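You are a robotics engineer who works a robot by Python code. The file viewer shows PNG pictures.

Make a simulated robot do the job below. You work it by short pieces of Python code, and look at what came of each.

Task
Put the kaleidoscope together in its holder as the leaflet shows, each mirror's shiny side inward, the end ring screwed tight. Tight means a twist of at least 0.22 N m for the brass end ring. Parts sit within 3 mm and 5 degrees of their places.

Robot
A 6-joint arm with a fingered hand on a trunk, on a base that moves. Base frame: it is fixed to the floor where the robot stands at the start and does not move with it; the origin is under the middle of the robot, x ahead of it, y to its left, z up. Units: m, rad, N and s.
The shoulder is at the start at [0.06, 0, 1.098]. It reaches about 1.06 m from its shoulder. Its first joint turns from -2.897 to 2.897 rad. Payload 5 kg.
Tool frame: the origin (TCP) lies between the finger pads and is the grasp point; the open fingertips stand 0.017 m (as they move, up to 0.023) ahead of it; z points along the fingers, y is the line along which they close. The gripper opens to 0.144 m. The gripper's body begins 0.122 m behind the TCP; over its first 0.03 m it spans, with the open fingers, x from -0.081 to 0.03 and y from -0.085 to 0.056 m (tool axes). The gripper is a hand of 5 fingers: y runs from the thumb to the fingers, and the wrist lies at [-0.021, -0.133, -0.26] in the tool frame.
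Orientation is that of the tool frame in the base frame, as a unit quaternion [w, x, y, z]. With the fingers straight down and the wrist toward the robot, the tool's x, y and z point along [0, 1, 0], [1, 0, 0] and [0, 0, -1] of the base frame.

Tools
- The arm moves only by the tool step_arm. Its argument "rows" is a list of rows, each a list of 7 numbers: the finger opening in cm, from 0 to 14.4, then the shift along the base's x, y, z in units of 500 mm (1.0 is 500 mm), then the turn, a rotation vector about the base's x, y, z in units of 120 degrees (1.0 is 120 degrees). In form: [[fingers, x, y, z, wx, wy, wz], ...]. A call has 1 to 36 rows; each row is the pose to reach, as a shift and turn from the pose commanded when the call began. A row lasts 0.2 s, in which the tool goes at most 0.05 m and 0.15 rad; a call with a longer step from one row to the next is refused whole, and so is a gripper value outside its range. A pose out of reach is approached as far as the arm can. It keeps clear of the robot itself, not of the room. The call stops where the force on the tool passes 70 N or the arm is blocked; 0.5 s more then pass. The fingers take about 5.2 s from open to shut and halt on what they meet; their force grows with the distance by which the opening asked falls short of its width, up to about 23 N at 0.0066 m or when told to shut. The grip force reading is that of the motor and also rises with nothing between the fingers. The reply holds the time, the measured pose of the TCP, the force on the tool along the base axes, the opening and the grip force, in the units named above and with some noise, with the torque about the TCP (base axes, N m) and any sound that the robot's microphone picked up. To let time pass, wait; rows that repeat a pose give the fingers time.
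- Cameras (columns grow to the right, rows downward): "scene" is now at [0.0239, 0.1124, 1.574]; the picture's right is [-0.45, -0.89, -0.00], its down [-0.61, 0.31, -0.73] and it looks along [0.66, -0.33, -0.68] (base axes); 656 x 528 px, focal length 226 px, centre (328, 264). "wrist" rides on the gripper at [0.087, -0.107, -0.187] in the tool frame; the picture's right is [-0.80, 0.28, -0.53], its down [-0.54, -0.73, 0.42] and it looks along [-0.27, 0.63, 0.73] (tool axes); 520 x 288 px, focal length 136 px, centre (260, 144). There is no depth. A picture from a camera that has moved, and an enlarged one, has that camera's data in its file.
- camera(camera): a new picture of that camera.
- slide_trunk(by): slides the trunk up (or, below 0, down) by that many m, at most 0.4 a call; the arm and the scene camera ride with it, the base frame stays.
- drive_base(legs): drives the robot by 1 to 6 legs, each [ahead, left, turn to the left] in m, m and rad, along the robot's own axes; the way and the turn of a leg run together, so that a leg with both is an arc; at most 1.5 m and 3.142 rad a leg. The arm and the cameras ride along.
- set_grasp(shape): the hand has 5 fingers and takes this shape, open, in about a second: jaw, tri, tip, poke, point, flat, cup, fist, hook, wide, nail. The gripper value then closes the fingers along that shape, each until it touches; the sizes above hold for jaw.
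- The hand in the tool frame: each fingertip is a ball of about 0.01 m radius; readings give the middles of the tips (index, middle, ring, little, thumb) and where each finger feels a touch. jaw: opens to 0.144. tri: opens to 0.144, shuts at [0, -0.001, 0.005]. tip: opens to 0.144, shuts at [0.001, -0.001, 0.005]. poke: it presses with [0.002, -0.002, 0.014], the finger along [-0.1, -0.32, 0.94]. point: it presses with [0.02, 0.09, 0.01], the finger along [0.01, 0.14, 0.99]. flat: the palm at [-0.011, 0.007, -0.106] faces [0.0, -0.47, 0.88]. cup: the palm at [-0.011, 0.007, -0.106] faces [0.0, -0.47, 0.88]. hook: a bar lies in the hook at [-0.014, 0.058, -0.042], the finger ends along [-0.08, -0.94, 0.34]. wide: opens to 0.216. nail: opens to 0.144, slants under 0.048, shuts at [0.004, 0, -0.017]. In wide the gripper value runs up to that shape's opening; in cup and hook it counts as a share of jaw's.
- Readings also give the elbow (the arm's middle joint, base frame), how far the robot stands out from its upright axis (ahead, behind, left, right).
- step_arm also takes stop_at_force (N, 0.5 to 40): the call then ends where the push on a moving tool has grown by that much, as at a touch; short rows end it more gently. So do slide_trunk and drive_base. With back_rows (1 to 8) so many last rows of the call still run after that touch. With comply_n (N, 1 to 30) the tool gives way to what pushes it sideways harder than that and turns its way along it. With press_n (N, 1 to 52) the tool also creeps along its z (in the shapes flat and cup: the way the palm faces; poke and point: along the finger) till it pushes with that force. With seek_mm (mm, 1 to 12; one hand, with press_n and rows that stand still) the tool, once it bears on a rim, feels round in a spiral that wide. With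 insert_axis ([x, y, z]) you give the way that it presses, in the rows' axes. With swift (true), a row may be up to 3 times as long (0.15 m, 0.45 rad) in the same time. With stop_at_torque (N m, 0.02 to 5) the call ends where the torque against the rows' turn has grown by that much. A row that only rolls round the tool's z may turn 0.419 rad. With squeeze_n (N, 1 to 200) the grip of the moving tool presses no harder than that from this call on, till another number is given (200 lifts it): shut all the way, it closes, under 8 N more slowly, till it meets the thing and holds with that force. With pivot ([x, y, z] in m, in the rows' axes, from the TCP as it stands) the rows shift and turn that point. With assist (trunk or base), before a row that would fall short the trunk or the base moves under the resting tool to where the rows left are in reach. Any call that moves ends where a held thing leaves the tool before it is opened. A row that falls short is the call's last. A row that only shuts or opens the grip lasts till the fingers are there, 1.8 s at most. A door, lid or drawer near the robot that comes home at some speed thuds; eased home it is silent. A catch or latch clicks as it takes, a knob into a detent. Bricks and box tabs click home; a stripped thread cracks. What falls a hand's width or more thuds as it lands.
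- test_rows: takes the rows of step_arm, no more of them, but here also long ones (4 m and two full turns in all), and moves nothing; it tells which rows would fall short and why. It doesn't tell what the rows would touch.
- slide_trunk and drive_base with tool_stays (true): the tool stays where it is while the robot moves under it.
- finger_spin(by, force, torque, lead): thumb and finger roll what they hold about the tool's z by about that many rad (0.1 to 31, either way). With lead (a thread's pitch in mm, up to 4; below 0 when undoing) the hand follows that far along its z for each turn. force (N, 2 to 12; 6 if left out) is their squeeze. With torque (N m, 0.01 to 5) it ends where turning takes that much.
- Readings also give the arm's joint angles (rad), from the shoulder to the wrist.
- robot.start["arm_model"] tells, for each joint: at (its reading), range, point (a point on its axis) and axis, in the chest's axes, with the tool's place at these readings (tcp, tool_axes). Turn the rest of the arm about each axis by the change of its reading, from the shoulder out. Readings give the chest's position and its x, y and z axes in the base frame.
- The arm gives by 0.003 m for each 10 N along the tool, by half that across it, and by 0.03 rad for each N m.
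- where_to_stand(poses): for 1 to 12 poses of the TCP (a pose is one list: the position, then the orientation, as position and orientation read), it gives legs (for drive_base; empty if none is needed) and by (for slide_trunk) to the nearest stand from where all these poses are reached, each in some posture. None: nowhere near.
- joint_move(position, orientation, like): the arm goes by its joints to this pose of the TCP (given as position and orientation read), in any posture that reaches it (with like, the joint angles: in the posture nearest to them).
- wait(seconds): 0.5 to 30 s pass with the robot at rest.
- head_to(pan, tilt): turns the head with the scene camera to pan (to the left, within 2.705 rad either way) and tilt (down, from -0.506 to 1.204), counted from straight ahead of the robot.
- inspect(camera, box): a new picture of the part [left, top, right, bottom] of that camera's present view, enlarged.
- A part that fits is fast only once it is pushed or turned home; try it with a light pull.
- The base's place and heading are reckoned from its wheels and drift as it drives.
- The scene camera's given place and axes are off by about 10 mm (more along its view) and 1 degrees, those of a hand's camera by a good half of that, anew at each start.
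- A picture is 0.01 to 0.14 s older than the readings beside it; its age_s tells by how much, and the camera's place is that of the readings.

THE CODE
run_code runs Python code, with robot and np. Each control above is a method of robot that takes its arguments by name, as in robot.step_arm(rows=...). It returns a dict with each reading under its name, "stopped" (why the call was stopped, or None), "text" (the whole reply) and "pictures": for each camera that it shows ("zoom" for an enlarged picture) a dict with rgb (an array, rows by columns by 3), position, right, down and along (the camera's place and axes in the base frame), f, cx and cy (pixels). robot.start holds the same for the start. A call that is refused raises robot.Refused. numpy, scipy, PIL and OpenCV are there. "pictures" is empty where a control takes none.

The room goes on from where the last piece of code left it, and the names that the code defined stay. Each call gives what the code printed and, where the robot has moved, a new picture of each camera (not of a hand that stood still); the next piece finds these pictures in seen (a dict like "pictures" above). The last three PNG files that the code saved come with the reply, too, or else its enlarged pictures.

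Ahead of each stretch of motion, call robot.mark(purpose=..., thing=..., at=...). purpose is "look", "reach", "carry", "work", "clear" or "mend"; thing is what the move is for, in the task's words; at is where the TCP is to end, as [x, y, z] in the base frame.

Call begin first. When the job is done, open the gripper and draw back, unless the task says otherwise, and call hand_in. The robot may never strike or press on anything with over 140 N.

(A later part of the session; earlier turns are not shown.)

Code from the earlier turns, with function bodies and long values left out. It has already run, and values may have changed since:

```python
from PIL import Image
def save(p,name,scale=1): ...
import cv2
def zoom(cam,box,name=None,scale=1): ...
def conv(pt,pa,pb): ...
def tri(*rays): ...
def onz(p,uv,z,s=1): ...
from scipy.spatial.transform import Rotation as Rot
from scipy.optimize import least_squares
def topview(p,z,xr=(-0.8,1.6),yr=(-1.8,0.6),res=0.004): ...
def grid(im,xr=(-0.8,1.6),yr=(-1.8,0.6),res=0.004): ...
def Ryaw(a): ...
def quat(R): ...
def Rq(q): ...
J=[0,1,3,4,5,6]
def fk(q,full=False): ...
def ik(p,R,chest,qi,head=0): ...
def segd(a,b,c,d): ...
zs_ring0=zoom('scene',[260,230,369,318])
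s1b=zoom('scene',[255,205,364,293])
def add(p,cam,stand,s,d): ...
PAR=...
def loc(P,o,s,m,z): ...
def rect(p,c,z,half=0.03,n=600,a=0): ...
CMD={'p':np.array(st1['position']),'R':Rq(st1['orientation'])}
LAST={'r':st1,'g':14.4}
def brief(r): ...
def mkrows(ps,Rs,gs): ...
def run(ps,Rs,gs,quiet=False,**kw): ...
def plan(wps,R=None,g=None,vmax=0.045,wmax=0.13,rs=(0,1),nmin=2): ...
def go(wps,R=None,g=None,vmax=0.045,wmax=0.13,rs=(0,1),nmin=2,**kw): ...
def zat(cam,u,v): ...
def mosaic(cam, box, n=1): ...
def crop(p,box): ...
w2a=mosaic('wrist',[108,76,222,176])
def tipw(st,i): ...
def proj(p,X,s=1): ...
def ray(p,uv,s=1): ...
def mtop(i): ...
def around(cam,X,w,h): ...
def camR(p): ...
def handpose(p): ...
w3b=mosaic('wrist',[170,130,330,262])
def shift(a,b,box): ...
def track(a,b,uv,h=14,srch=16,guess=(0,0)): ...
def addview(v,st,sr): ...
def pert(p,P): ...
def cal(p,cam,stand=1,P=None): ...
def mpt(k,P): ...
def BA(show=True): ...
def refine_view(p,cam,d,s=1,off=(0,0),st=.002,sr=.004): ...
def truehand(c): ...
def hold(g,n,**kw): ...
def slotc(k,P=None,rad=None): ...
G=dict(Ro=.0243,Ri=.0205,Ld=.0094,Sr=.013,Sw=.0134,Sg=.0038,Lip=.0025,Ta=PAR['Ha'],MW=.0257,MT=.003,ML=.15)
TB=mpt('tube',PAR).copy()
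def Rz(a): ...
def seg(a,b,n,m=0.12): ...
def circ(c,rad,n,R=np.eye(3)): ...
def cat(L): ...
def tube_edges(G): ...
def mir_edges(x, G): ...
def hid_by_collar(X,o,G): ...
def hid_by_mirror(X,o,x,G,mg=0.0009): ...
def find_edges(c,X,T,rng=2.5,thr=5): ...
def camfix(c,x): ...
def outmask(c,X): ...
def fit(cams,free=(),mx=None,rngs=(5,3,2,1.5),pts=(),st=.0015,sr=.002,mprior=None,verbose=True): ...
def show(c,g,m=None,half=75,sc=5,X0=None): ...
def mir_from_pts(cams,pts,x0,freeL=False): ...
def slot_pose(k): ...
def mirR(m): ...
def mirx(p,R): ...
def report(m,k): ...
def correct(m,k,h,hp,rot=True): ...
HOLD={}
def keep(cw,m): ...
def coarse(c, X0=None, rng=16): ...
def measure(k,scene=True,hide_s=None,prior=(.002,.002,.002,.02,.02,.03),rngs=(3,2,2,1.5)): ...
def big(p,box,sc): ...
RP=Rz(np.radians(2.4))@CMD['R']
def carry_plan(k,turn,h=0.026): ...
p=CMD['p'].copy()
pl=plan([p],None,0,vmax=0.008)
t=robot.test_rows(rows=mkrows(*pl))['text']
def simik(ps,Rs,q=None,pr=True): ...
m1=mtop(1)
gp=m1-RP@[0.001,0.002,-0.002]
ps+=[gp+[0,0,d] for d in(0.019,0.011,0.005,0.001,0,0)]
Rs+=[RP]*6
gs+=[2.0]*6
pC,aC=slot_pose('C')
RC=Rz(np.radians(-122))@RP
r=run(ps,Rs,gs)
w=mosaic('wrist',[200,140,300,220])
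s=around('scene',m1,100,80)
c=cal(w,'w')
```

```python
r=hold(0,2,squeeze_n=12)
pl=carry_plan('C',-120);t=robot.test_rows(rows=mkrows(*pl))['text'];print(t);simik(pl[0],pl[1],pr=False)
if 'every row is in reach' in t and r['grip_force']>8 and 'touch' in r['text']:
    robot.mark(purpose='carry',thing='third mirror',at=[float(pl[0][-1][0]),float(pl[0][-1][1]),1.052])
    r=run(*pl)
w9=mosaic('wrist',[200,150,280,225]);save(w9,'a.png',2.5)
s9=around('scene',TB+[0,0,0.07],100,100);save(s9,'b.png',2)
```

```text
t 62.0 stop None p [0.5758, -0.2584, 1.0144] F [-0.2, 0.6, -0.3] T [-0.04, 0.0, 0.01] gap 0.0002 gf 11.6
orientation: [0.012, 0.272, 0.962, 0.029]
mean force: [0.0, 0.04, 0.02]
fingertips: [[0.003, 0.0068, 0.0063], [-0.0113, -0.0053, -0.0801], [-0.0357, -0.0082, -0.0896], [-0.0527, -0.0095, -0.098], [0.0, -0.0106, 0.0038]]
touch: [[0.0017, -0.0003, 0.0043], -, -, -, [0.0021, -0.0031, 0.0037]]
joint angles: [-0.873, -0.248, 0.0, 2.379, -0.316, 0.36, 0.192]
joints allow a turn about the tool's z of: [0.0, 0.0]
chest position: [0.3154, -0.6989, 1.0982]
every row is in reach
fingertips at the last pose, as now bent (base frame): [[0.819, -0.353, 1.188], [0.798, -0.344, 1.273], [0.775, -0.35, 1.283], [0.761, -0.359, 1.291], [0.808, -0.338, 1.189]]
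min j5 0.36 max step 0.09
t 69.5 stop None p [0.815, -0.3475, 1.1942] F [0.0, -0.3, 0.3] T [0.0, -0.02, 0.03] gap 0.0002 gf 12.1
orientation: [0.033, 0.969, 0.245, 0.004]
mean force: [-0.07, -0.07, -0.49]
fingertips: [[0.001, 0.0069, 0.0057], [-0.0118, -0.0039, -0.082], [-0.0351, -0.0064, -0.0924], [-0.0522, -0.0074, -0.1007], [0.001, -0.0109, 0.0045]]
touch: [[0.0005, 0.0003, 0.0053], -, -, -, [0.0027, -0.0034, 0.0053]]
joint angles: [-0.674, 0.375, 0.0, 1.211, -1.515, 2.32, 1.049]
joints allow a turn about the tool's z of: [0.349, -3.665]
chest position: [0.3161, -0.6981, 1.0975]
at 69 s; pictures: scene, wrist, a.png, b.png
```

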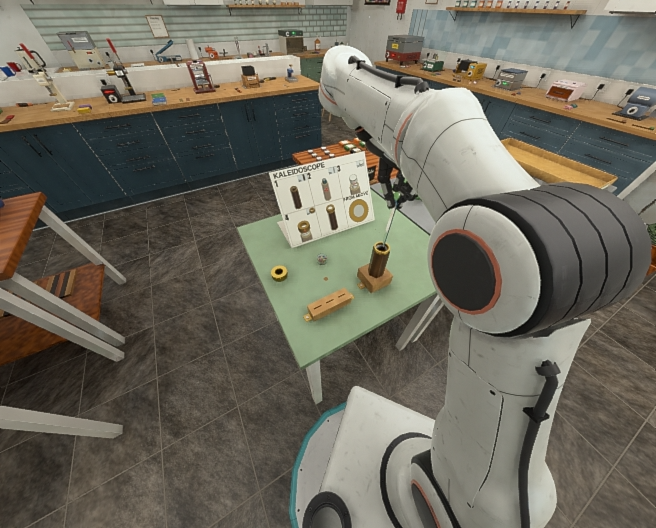

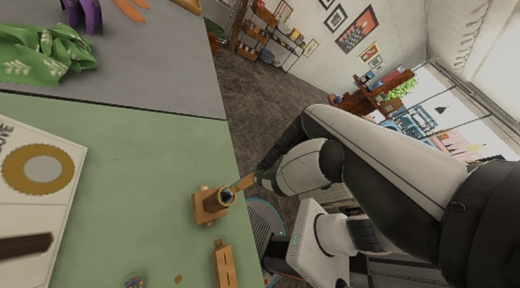

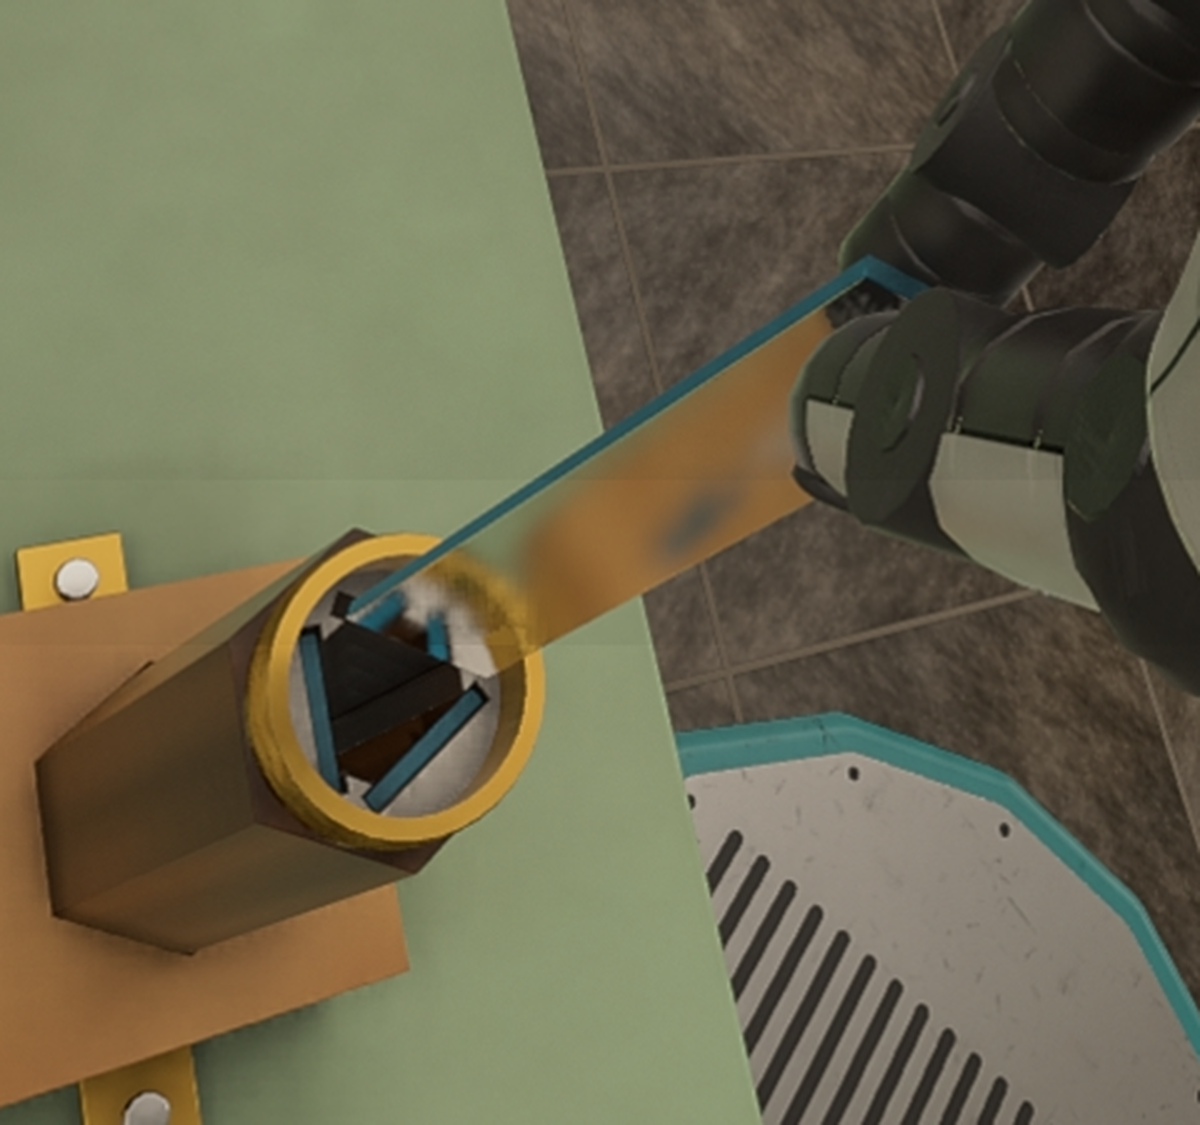

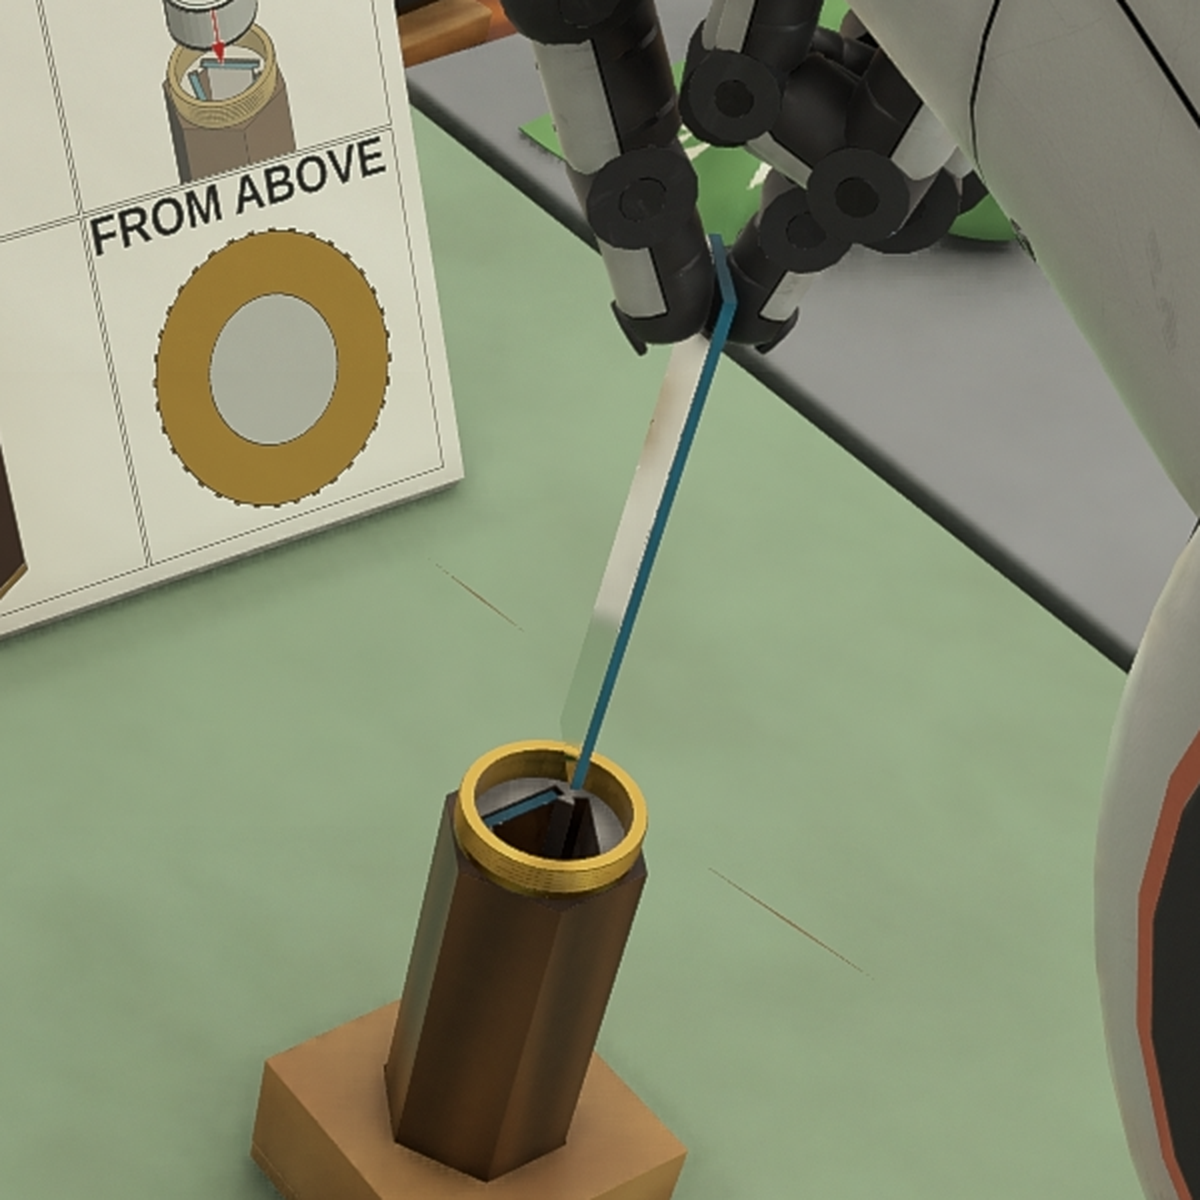

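```python
c9=refine_view(w9,'w',{'H--t':(409,969),'tube':(406,688),'SC-':(339,590)},2.5)
cs9=refine_view(s9,'s',{'H-+t':(267,1061),'H+-t':(687,1152),'tube':(550,805)},2,st=.0007,sr=.001);cs9.update(st=.0007,sr=.001)
mp=[(0,(-1,-1,0),np.array((346,619))/2.5),(0,(1,-1,0),np.array((487,677))/2.5),(0,(-1,1,1),np.array((867,255))/2.5),(1,(1,-1,0),np.array((571,788))/2),(1,(-1,-1,0),np.array((560,721))/2),(1,(1,1,1),np.array((737,301))/2),(1,(-1,1,1),np.array((721,236))/2)]
x=mir_from_pts([c9,cs9],mp,np.r_[pC+[0,0,.026],0,0,aC],True)
WH=[np.array([(780,400),(820,320),(950,275),(1200,275),(1200,700),(780,520)])/2.5]
c9['hide']=WH;cs9['hide']=[np.array([(600,230),(708,230),(722,300),(705,345),(600,360)])/2]
cs_,g,m=fit([c9,cs9],free=('MW','ML','MT'),mx=x[:6],pts=mp);report(m,'C');keep(cs_[0],m)
Image.fromarray(np.hstack([show(c,g,m) for c in cs_])).save('a.png')
```

```text
view fix [-0.0007  0.0006 -0.0025  0.0026 -0.0011  0.0032] rms 0.8992712243714097
view fix [-0.     -0.     -0.      0.0002 -0.      0.    ] rms 0.39744247468295874
pts [ 0.8125 -0.3427  1.0473  0.0256  0.0188 -0.9772  0.148 ] [-0.3 -0.4  0.8 -0.4  0.4 -1.2 -0.5  0.6 -0.7 -0.2 -0.4  1.1 -1.5 -0.4]
n 588 med 0.3 MW=25.69(0.06) ML=148.93(0.25) MT=2.83(0.03)
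camfix [[-0.1, 2.6, 2.7, -1.7, -1.4, -0.3], [-0.6, -0.0, -0.1, 0.6, 0.5, 0.3]]
mirror [ 0.8123 -0.3422  1.0463  0.0289  0.0164 -0.9926] sd [0.04 0.05 0.14 1.05 1.62 1.68]
offset mm (along, outward, up) [-4.98 -8.79 24.02] rot deg [-1.9   0.16 -2.62]
in hand: bottom [ 0.0012 -0.0137  0.1456] top [ 0.0005  0.001  -0.0021] normal [0.0792 0.992  0.0979] hand-cmd [-0.0409  3.3839 -0.4113]
at 69 s; pictures: a.png
```

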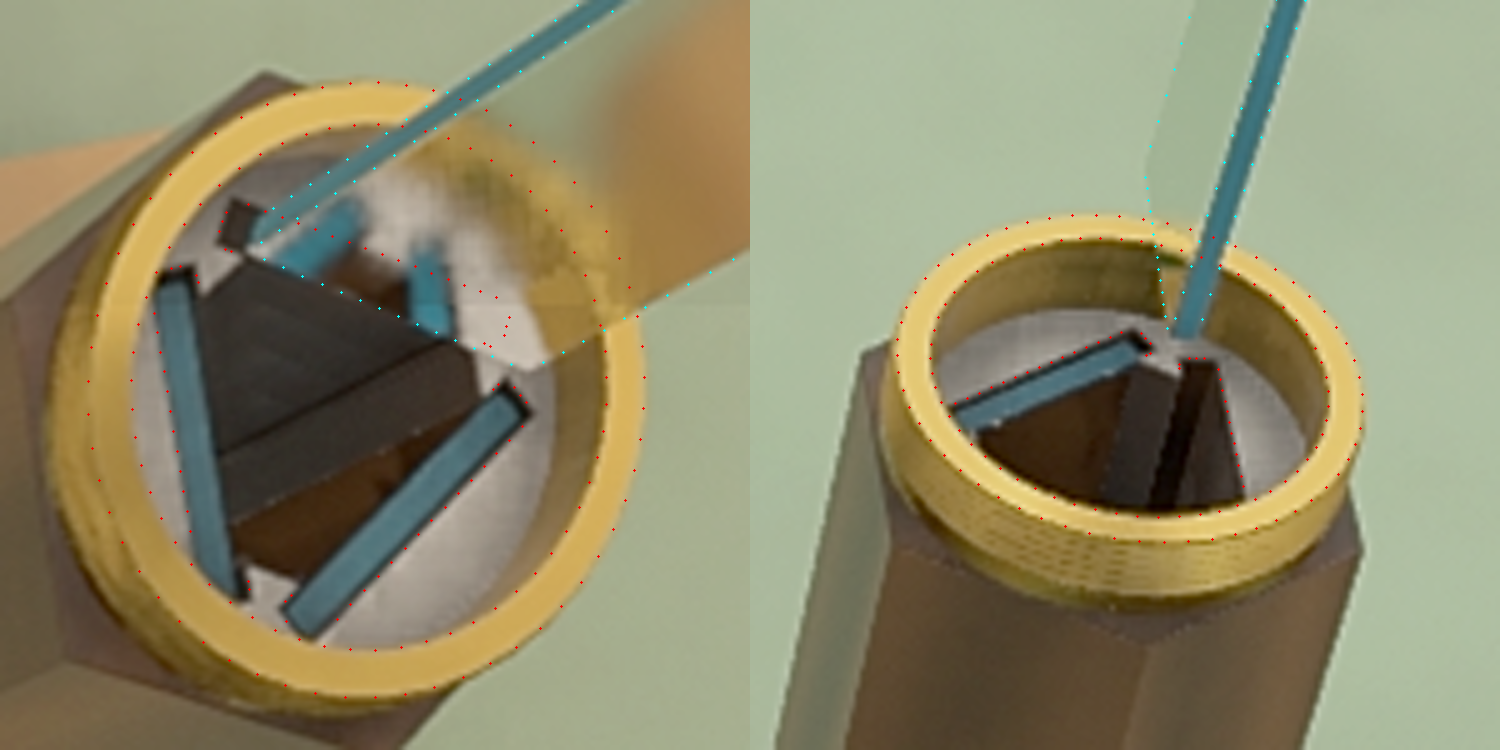

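```python
p1,R1=correct(m,'C',0.016,HOLD['hp']);p2,_=correct(m,'C',0.007,HOLD['hp'])
ps,Rs,gs=plan([p1],R1,0,vmax=0.004,wmax=0.02)
r=run(ps+[p1+(p2-p1)*s for s in(.35,.7,1,1,1)],Rs+[R1]*5,gs+[0]*5)
m=measure('C')
```

```text
t 71.4 stop None p [0.8125, -0.3536, 1.1764] F [0.2, -0.6, -0.5] T [0.02, 0.0, 0.01] gap 0.0002 gf 12.4
orientation: [0.048, 0.962, 0.268, 0.009]
mean force: [-0.1, -0.03, -0.59]
fingertips: [[0.001, 0.0069, 0.0057], [-0.0118, -0.0039, -0.082], [-0.0351, -0.0064, -0.0924], [-0.0522, -0.0074, -0.1007], [0.001, -0.0109, 0.0045]]
touch: [[0.0014, -0.0007, 0.0054], -, -, -, [0.0012, -0.0032, 0.0056]]
joint angles: [-0.686, 0.342, 0.0, 1.309, -1.477, 2.218, 1.122]
joints allow a turn about the tool's z of: [0.349, -3.491]
chest position: [0.3161, -0.6981, 1.0975]
n 522 med 0.29 
camfix [[-0.1, 1.1, 1.9, -0.7, -1.3, -0.6], [-0.8, -0.1, 0.0, 0.3, 0.3, 0.7]]
mirror [ 0.812  -0.3521  1.0297  0.0001  0.0051 -0.9467] sd [0.04 0.06 0.18 1.07 1.73 1.86]
offset mm (along, outward, up) [ 1.09 -0.99  7.48] rot deg [-0.17 -0.23  0.01]
in hand: bottom [ 0.001  -0.0136  0.1456] top [ 0.0003  0.0014 -0.0021] normal [0.0823 0.9915 0.1002] hand-cmd [-0.7829  3.9627  0.0507]
at 71 s; pictures: scene, wrist, a.png
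```

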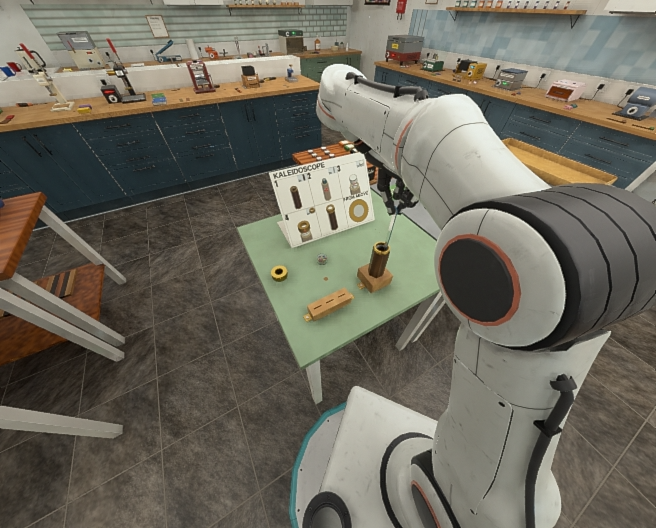

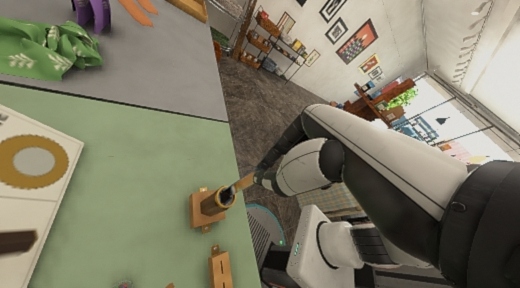

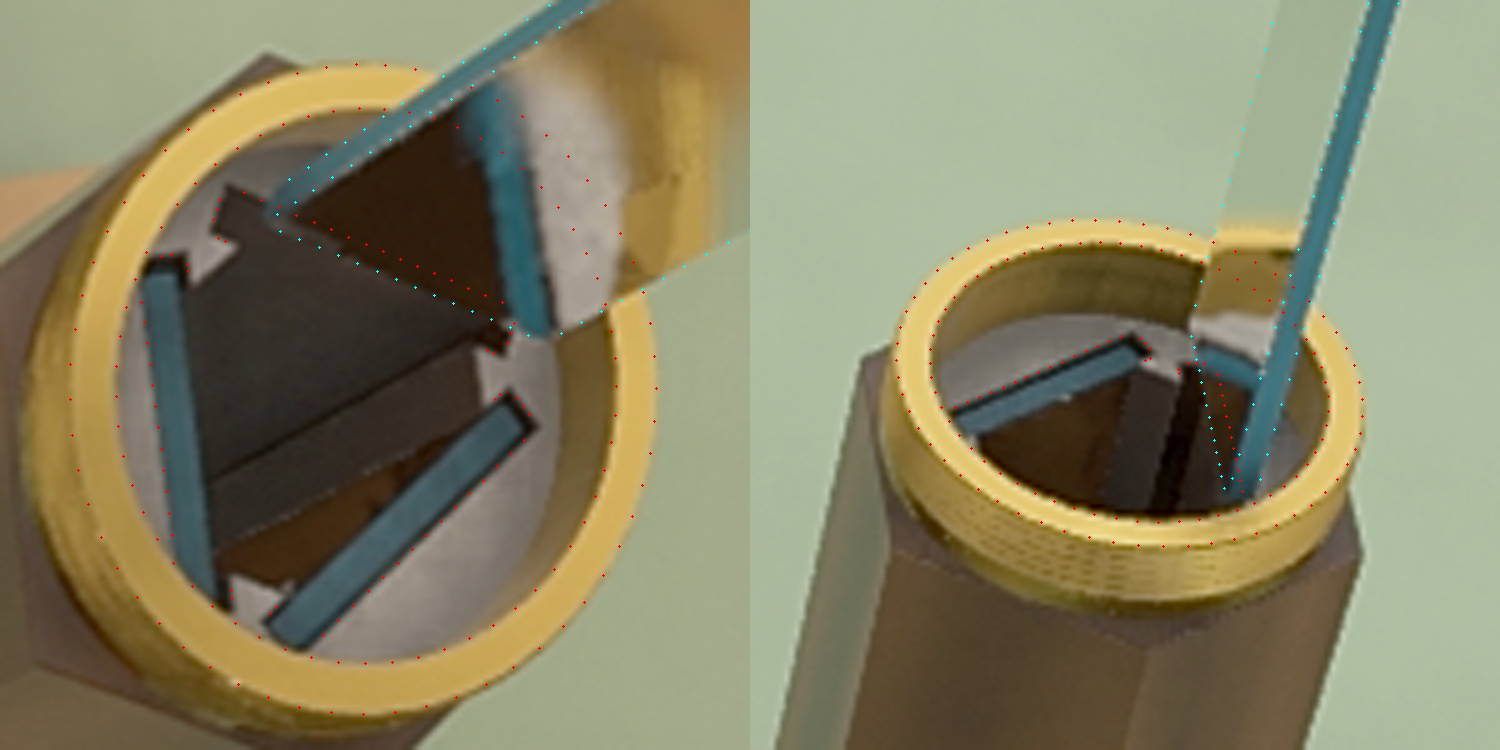

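```python
p1,R1=correct(m,'C',0.002,HOLD['hp'],rot=False)
ps,Rs,gs=plan([p1],R1,0,vmax=0.0025)
r=run(ps+[p1]*2,Rs+[R1]*2,gs+[0]*2)
m=measure('C')
off=Rz(aC-np.pi/2).T@(m[:3]-pC)
if abs(off[0])<0.0009 and abs(off[1])<0.0007 and abs(m[5]-aC)<0.025:
    p1,R1=correct(m,'C',0.0,HOLD['hp'],rot=False)
    ps=[p1+[0,0,d] for d in(0.0016,0.001,0.0,-0.0015,-0.0035,-0.006)]
    r=run(ps,[R1]*len(ps),[0]*len(ps),stop_at_force=2.0)
    m=measure('C')
```

```text
t 72.5 stop None p [0.8126, -0.3538, 1.1713] F [0.4, 0.5, -0.7] T [-0.02, 0.01, -0.01] gap 0.0002 gf 12.2
orientation: [0.048, 0.962, 0.268, 0.009]
mean force: [-0.11, 0.21, -0.58]
fingertips: [[0.001, 0.0069, 0.0057], [-0.0118, -0.0039, -0.082], [-0.0351, -0.0064, -0.0924], [-0.0522, -0.0074, -0.1007], [0.001, -0.0109, 0.0045]]
touch: [[0.0004, -0.0001, 0.0051], -, -, -, [0.0016, -0.0032, 0.0053]]
joint angles: [-0.682, 0.342, 0.0, 1.321, -1.463, 2.197, 1.141]
joints allow a turn about the tool's z of: [0.349, -3.491]
chest position: [0.316, -0.6981, 1.0975]
n 506 med 0.31 
camfix [[0.1, 1.7, 1.6, -2.5, -1.0, -0.2], [-0.8, -0.1, 0.0, 0.7, 0.4, 0.5]]
mirror [ 0.8139 -0.3526  1.0237  0.0013  0.0037 -0.9474] sd [0.05 0.06 0.18 1.2  1.68 1.92]
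offset mm (along, outward, up) [-0.14  0.53  1.4 ] rot deg [-0.18 -0.13 -0.02]
in hand: bottom [ 0.001  -0.0136  0.1459] top [ 0.0002  0.0015 -0.0019] normal [0.0814 0.9915 0.1011] hand-cmd [-0.5352  3.6362 -0.3116]
t 74.0 stop None p [0.8128, -0.3532, 1.1636] F [0.1, -0.3, -0.9] T [0.01, 0.01, -0.02] gap 0.0002 gf 11.9
orientation: [0.049, 0.963, 0.267, 0.009]
fingertips: [[0.001, 0.0069, 0.0057], [-0.0118, -0.0039, -0.082], [-0.0351, -0.0064, -0.0924], [-0.0522, -0.0074, -0.1007], [0.001, -0.0109, 0.0045]]
touch: [[0.0007, -0.0005, 0.0049], -, -, -, [0.0013, -0.003, 0.0055]]
joint angles: [-0.684, 0.344, 0.0, 1.339, -1.449, 2.176, 1.168]
joints allow a turn about the tool's z of: [0.524, -3.665]
chest position: [0.3161, -0.698, 1.0975]
n 496 med 0.31 
camfix [[-0.0, 1.6, 1.9, -1.5, -1.5, -1.2], [-0.9, -0.1, 0.1, 0.5, 0.3, 0.6]]
mirror [ 0.813  -0.3523  1.0168  0.0014  0.006  -0.9405] sd [0.06 0.06 0.2  1.18 1.86 2.01]
offset mm (along, outward, up) [ 0.41 -0.13 -5.46] rot deg [-0.27 -0.23  0.37]
in hand: bottom [ 0.0008 -0.0139  0.1456] top [ 0.      0.0015 -0.002 ] normal [0.0892 0.9907 0.1029] hand-cmd [-0.476   3.5067  0.042 ]
at 74 s; pictures: scene, wrist, a.png
```

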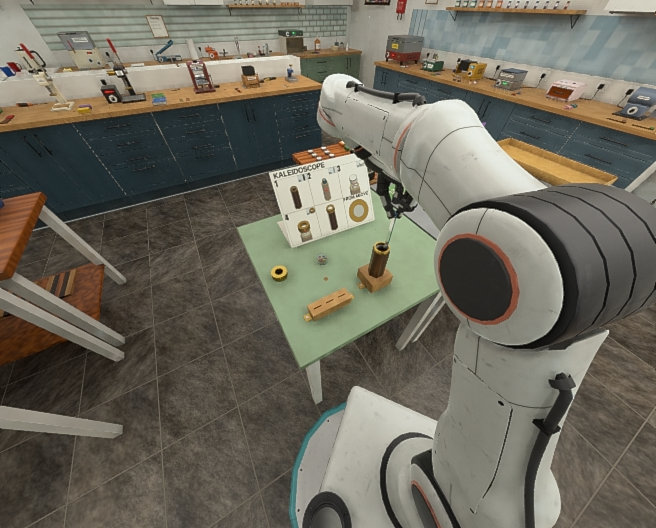

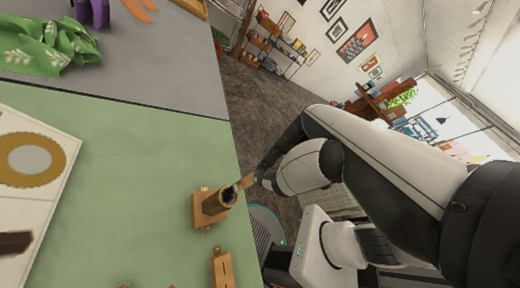

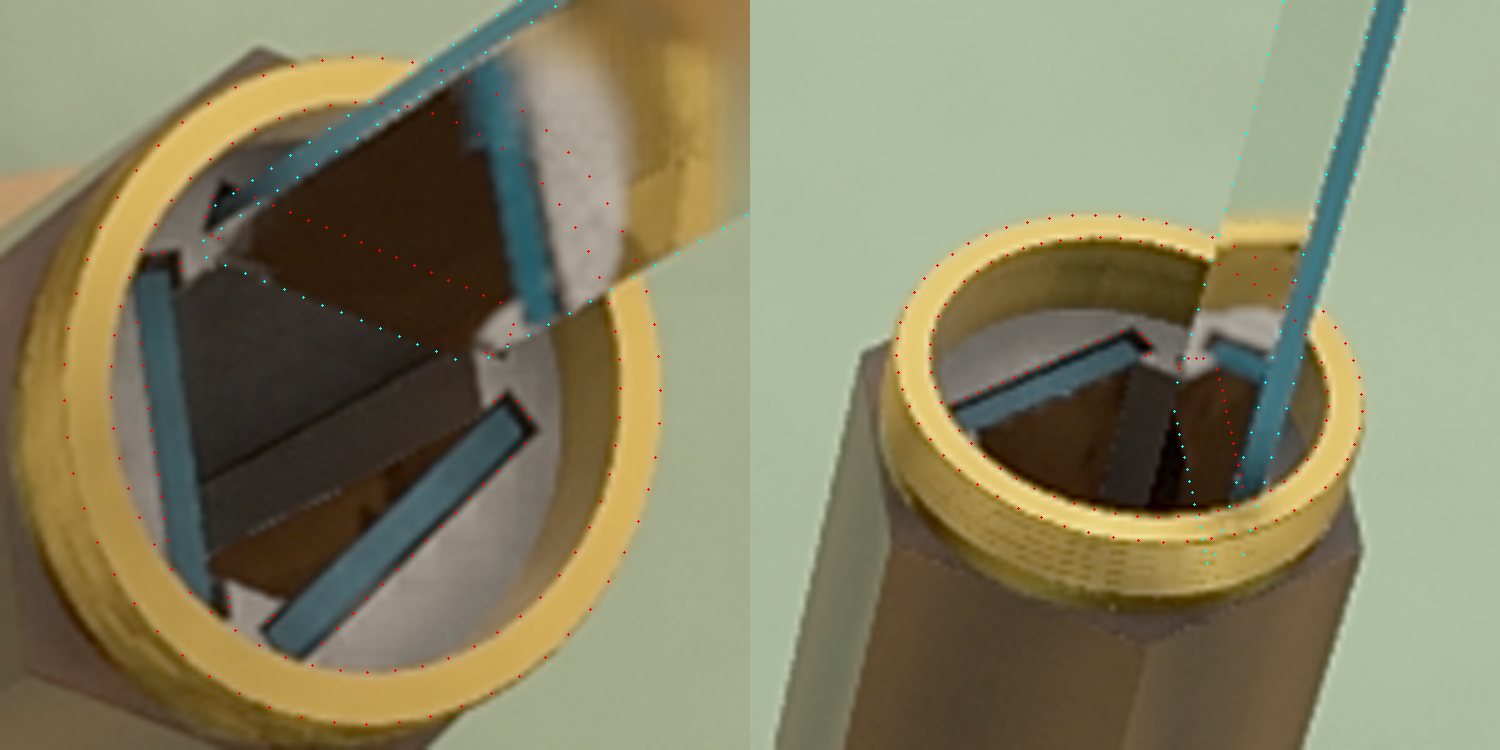

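```python
p=CMD['p'].copy();p[2]=TB[2]+0.0205
pl=plan([p],None,0,vmax=0.008);t=robot.test_rows(rows=mkrows(*pl))['text'];print(t)
r=run(*pl,stop_at_force=6)
if not r['stopped']:
    robot.mark(purpose='clear',thing='third mirror',at=[float(v) for v in p])
    r=hold(2.0,1)
w=mosaic('wrist',[220,145,300,220]);save(w,'a.png',2)
s=around('scene',TB,100,80);save(s,'b.png',1.5)
# cylinders on the table
def cyl_edges(x,o,glass):
    # x: bottom centre(3), tilt(2), R, H, Rhole
    R=Rot.from_rotvec([x[3],x[4],0]).as_matrix();top=x[:3]+R[:,2]*x[6]
    L=[circ(top,x[5],72,R),circ(x[:3],x[5],72,R),circ(top,x[7],48,R)];X,T=cat(L);ok=np.ones(len(X),bool)
    n=(L[1][0]-x[:3])/x[5];v=o-L[1][0];v[:,2]=0;v/=np.linalg.norm(v,axis=1,keepdims=True);ok[72:144]=(n*v).sum(1)>0.15
    if glass: ok[144:]=False
    return X,T,ok
def fitcyl(cams,x0,sig,glass,rngs=(4,3,2,1.5)):
    x=np.array(x0,float)
    for rng in rngs:
        M=[]
        for c in cams:
            X,T,vis=cyl_edges(x,c['position'],glass);q,n,ok,w=find_edges(c,X,T,rng);M.append((q,n,ok&vis&outmask(c,X),w))
        f=lambda x:np.concatenate([(((proj(c,cyl_edges(x,c['position'],glass)[0])-q)*n).sum(1)*w)[ok]/.4 for c,(q,n,ok,w) in zip(cams,M)]+[(x-x0)/sig])
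        s=least_squares(f,x,x_scale=.001,loss='soft_l1');x=s.x
    print('cyl',x,'med',np.median(abs(s.fun)).round(2),'sd',(np.sqrt(np.diag(np.linalg.pinv(s.jac.T@s.jac)))*1e3).round(2));return x
def showc(c,x,glass,half=70,sc=4,tube=False):
    u,v=proj(c,x[:3]+[0,0,x[6]/2]).astype(int);l,t=max(0,u-half),max(0,v-half);q=crop(c,[l,t,l+2*half,t+2*half])
    im=np.zeros((2*half,2*half,3),np.uint8);im[:q['rgb'].shape[0],:q['rgb'].shape[1]]=(255*(q['rgb']/255.)**0.7);im=cv2.resize(im,None,fx=sc,fy=sc,interpolation=cv2.INTER_CUBIC)
    X,T,ok=cyl_edges(x,c['position'],glass)
    for p in proj(q,X[ok&outmask(c,X)],sc): cv2.circle(im,(int(p[0]),int(p[1])),1,(0,0,255),-1)
    if tube:
        for p in proj(q,tube_edges(G)[0][:120],sc): cv2.circle(im,(int(p[0]),int(p[1])),1,(255,0,0),-1)
    return im
cc=[cal(s1b,'s'),cal(w2a,'w'),cal(w3b,'w')]
xc=fitcyl(cc,np.r_[mpt('cellb',PAR),0,0,.0198,.020,.01],np.array([.003,.003,.001,1e-4,1e-4,.002,.002,1e-4]),True)
cr=[cal(s1b,'s'),cal(w2a,'w'),cal(zs_ring0,'s',0)]
xr=fitcyl(cr,np.r_[PAR['ring_0'],PAR['ring_1'],PAR['zt'],0,0,.029,.025,.015],np.array([.003,.003,.001,1e-4,1e-4,.002,.002,.002]),False)
Image.fromarray(np.vstack([np.hstack([showc(c,xc,True,sc=3) for c in cc]),np.hstack([showc(c,xr,False,sc=3) for c in cr])])).save('c.png')
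```

```text
every row is in reach
fingertips at the last pose, as now bent (base frame): [[0.819, -0.359, 1.049], [0.797, -0.35, 1.136], [0.775, -0.359, 1.146], [0.76, -0.365, 1.153], [0.808, -0.344, 1.049]]
t 79.0 stop None p [0.8134, -0.3529, 1.056] F [0.0, -0.1, -0.3] T [0.0, -0.03, -0.02] gap 0.0002 gf 12.3
orientation: [0.048, 0.962, 0.268, 0.009]
fingertips: [[0.001, 0.0069, 0.0057], [-0.0118, -0.0039, -0.082], [-0.0351, -0.0064, -0.0924], [-0.0522, -0.0074, -0.1007], [0.001, -0.0109, 0.0045]]
touch: [[0.0017, -0.0002, 0.0056], -, -, -, [0.0002, -0.0033, 0.0052]]
joint angles: [-0.684, 0.389, 0.0, 1.541, -1.278, 1.888, 1.482]
joints allow a turn about the tool's z of: [1.047, -1.571]
chest position: [0.3161, -0.698, 1.0975]
t 80.7 stop None p [0.8134, -0.3531, 1.0563] F [0.5, 0.6, -0.5] T [-0.02, -0.02, 0.01] gap 0.0207 gf 0.1
orientation: [0.048, 0.962, 0.268, 0.009]
mean force: [-0.03, -0.01, 0.0]
fingertips: [[0.0013, 0.0196, 0.0049], [-0.0149, -0.0066, -0.0678], [-0.0353, -0.0098, -0.0787], [-0.0521, -0.0107, -0.0887], [0.0001, -0.021, 0.0043]]
joint angles: [-0.684, 0.389, 0.0, 1.541, -1.278, 1.888, 1.482]
joints allow a turn about the tool's z of: [1.047, -1.571]
chest position: [0.3161, -0.698, 1.0975]
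cyl [ 0.7669 -0.1317  0.8592 -0.      0.      0.0197  0.0215  0.01  ] med 0.48 sd [0.09 0.11 0.18 0.1  0.1  0.03 0.09 0.1 ]
cyl [ 0.6122 -0.0489  0.8583 -0.     -0.      0.029   0.0259  0.0157] med 0.44 sd [0.02 0.03 0.07 0.1  0.1  0.02 0.07 0.02]
at 81 s; pictures: scene, wrist, a.png, b.png, c.png
```

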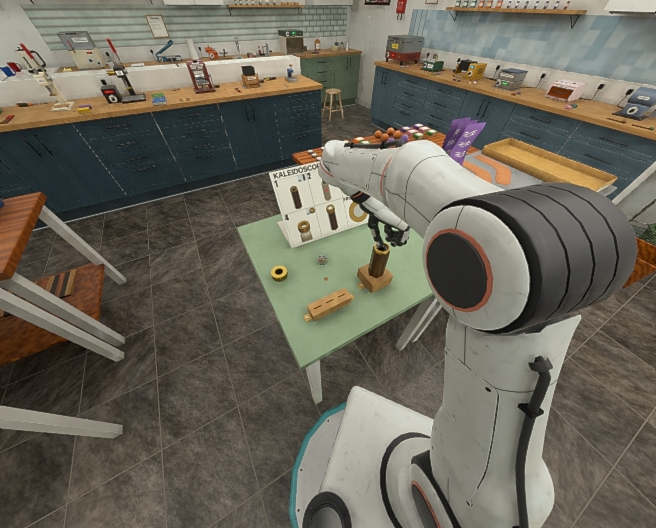

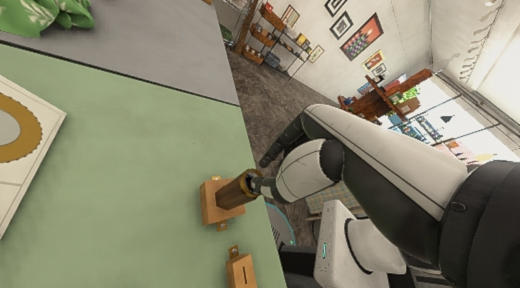

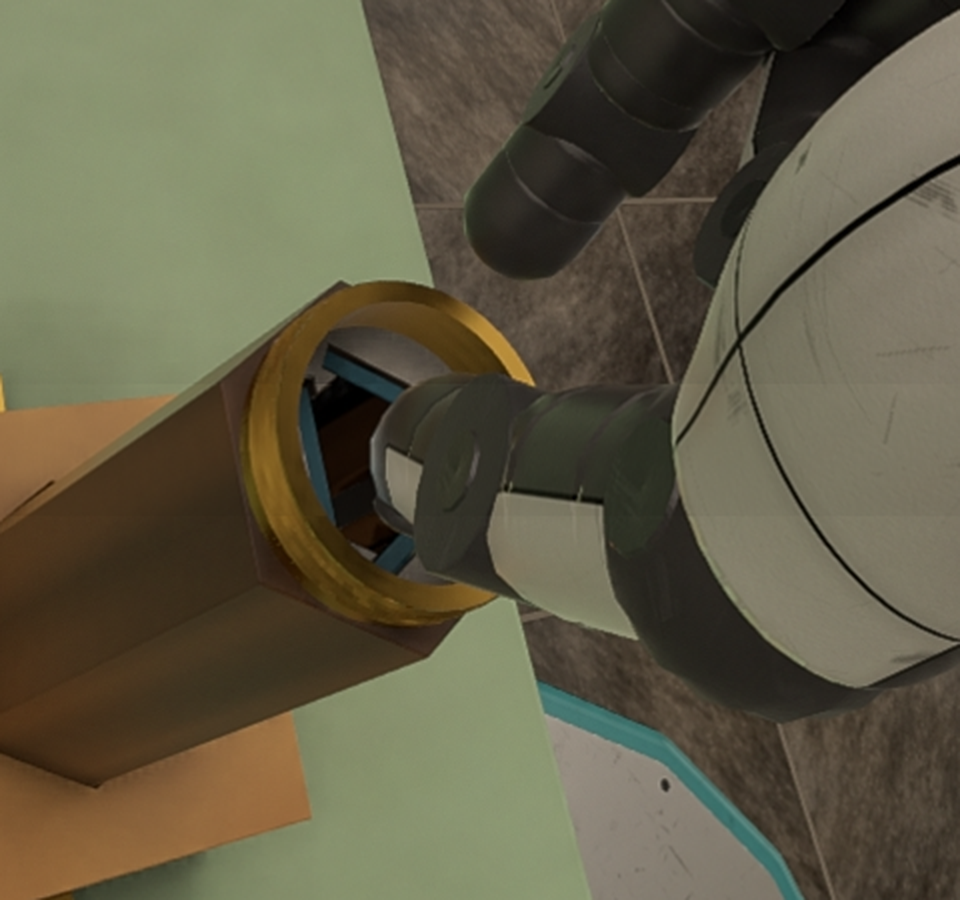

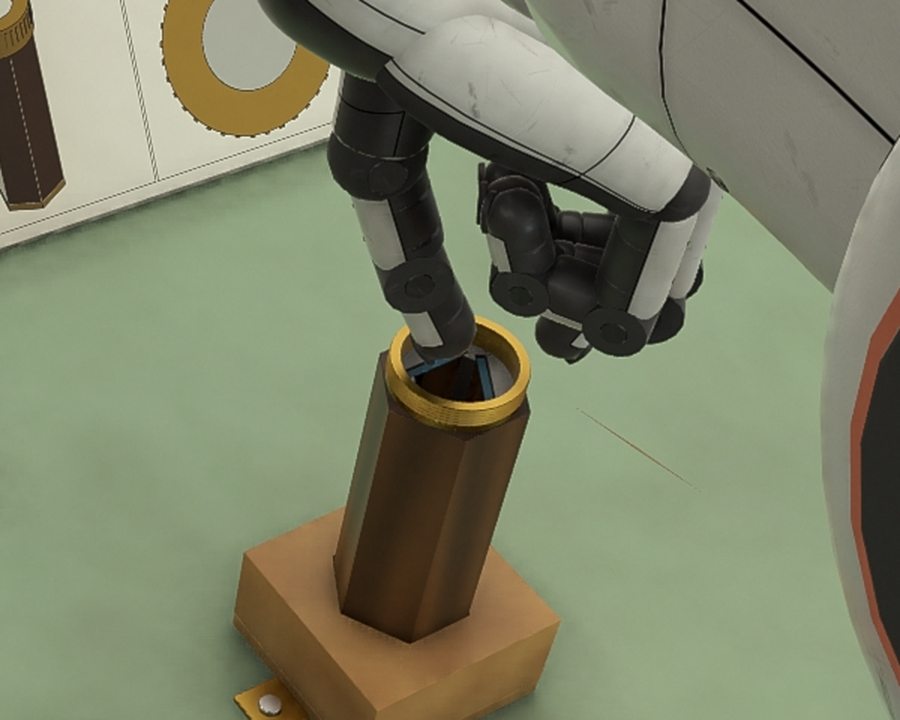

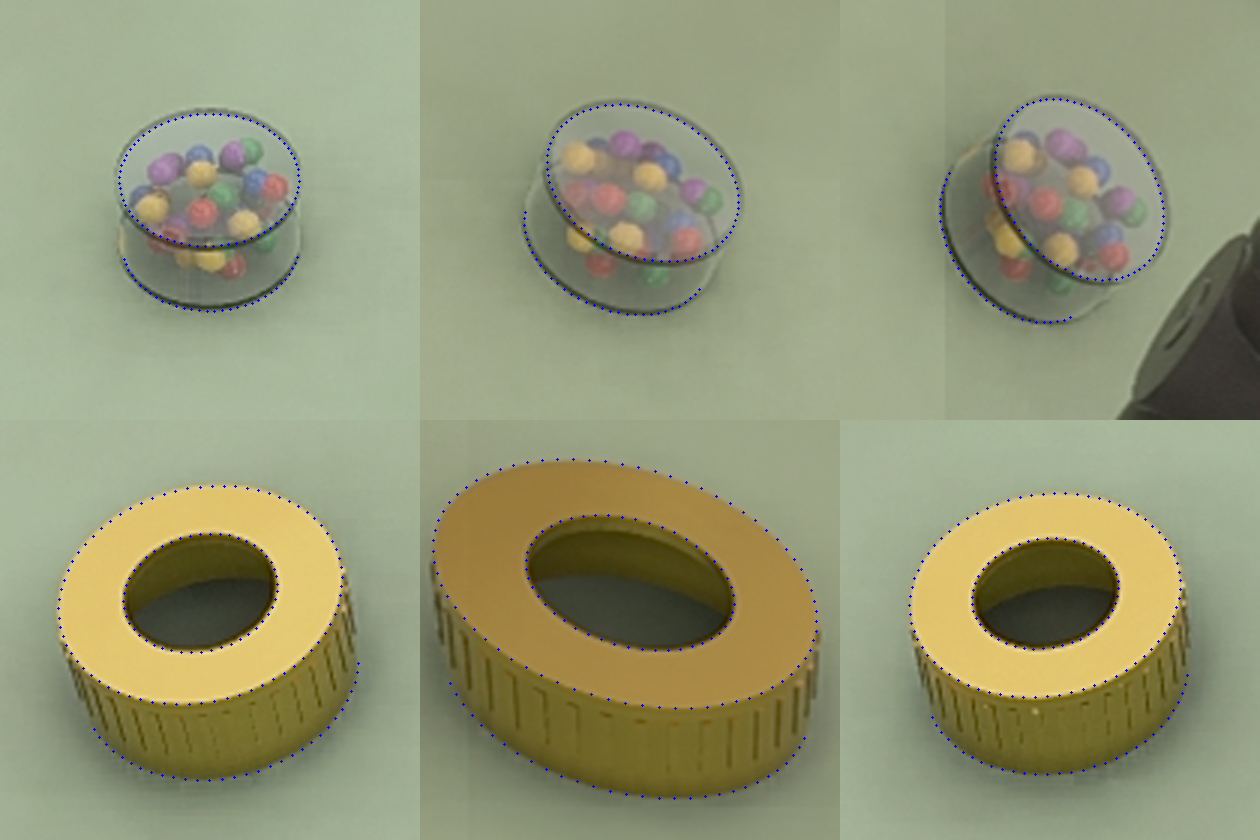

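```python
RCell=Ryaw(-30);cell=xc[:3].copy();gp=cell+[0,0,0.0213]-RCell@[0.0005,0.001,0]
pl=plan([CMD['p']+[0,0.012,0.022],CMD['p']+[-0.015,0.10,0.022],gp+[0.004,-0.025,0.13],gp+[0,0,0.04]],RCell,6.0,vmax=0.04)
pl=[x+x[-1:] for x in pl]
t=robot.test_rows(rows=mkrows(*pl))['text'];print(t);simik(pl[0],pl[1])
if 'every row is in reach' in t:
    robot.mark(purpose='reach',thing='bead cell',at=[float(v) for v in gp])
    r=run(*pl)
wc1=mosaic('wrist',[205,135,305,225]);save(wc1,'a.png',2)
sc1=around('scene',cell+[0.03,-0.08,0.05],110,82);save(sc1,'b.png',2)
```

```text
every row is in reach
fingertips at the last pose, as now bent (base frame): [[0.783, -0.139, 0.916], [0.753, -0.138, 0.989], [0.739, -0.155, 1.0], [0.73, -0.17, 1.01], [0.747, -0.12, 0.917]]
[ 0.8137 -0.3481  1.0713] [-0.69  0.38  1.52 -1.29  1.9   1.44] 0.0
[ 0.8132 -0.3336  1.0757] [-0.7   0.39  1.49 -1.29  1.91  1.41] 0.0
[ 0.8092 -0.307   1.0757] [-0.73  0.43  1.43 -1.29  1.91  1.39] 0.0
[ 0.8025 -0.2728  1.0757] [-0.77  0.48  1.35 -1.29  1.93  1.35] 0.0
[ 0.7952 -0.2407  1.0739] [-0.81  0.53  1.28 -1.29  1.94  1.32] 0.0
[ 0.7854 -0.2077  1.0599] [-0.85  0.58  1.22 -1.28  1.92  1.32] 0.0
[ 0.7758 -0.178   1.037 ] [-0.88  0.64  1.19 -1.25  1.87  1.34] 0.0
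[ 0.77   -0.1578  1.0125] [-0.9   0.68  1.18 -1.22  1.81  1.37] 0.0
[ 0.768  -0.146   0.9881] [-0.91  0.7   1.2  -1.18  1.72  1.4 ] 0.0
[ 0.7666 -0.1375  0.9621] [-0.91  0.73  1.22 -1.15  1.64  1.44] 0.0
[ 0.766  -0.133   0.9384] [-0.91  0.74  1.25 -1.13  1.56  1.47] 0.0
[ 0.7658 -0.1316  0.9205] [-0.91  0.75  1.28 -1.12  1.51  1.5 ] 0.0
[ 0.7658 -0.1316  0.9205] [-0.91  0.75  1.28 -1.12  1.51  1.5 ] 0.0
min j5 1.51 max step 0.08
t 83.6 stop None p [0.7662, -0.1286, 0.9213] F [-0.2, -1.0, -1.1] T [0.01, 0.01, 0.02] gap 0.0595 gf 0.0
orientation: [0.0, 0.867, 0.498, 0.002]
fingertips: [[-0.0001, 0.04, 0.0049], [-0.0128, -0.0047, -0.0677], [-0.0353, -0.0098, -0.0787], [-0.051, -0.0116, -0.0879], [0.0, -0.0413, 0.0037]]
joint angles: [-0.913, 0.757, 0.0, 1.269, -1.121, 1.513, 1.503]
joints allow a turn about the tool's z of: [0.698, -1.222]
chest position: [0.3171, -0.6977, 1.0976]
at 84 s; pictures: scene, wrist, a.png, b.png
```

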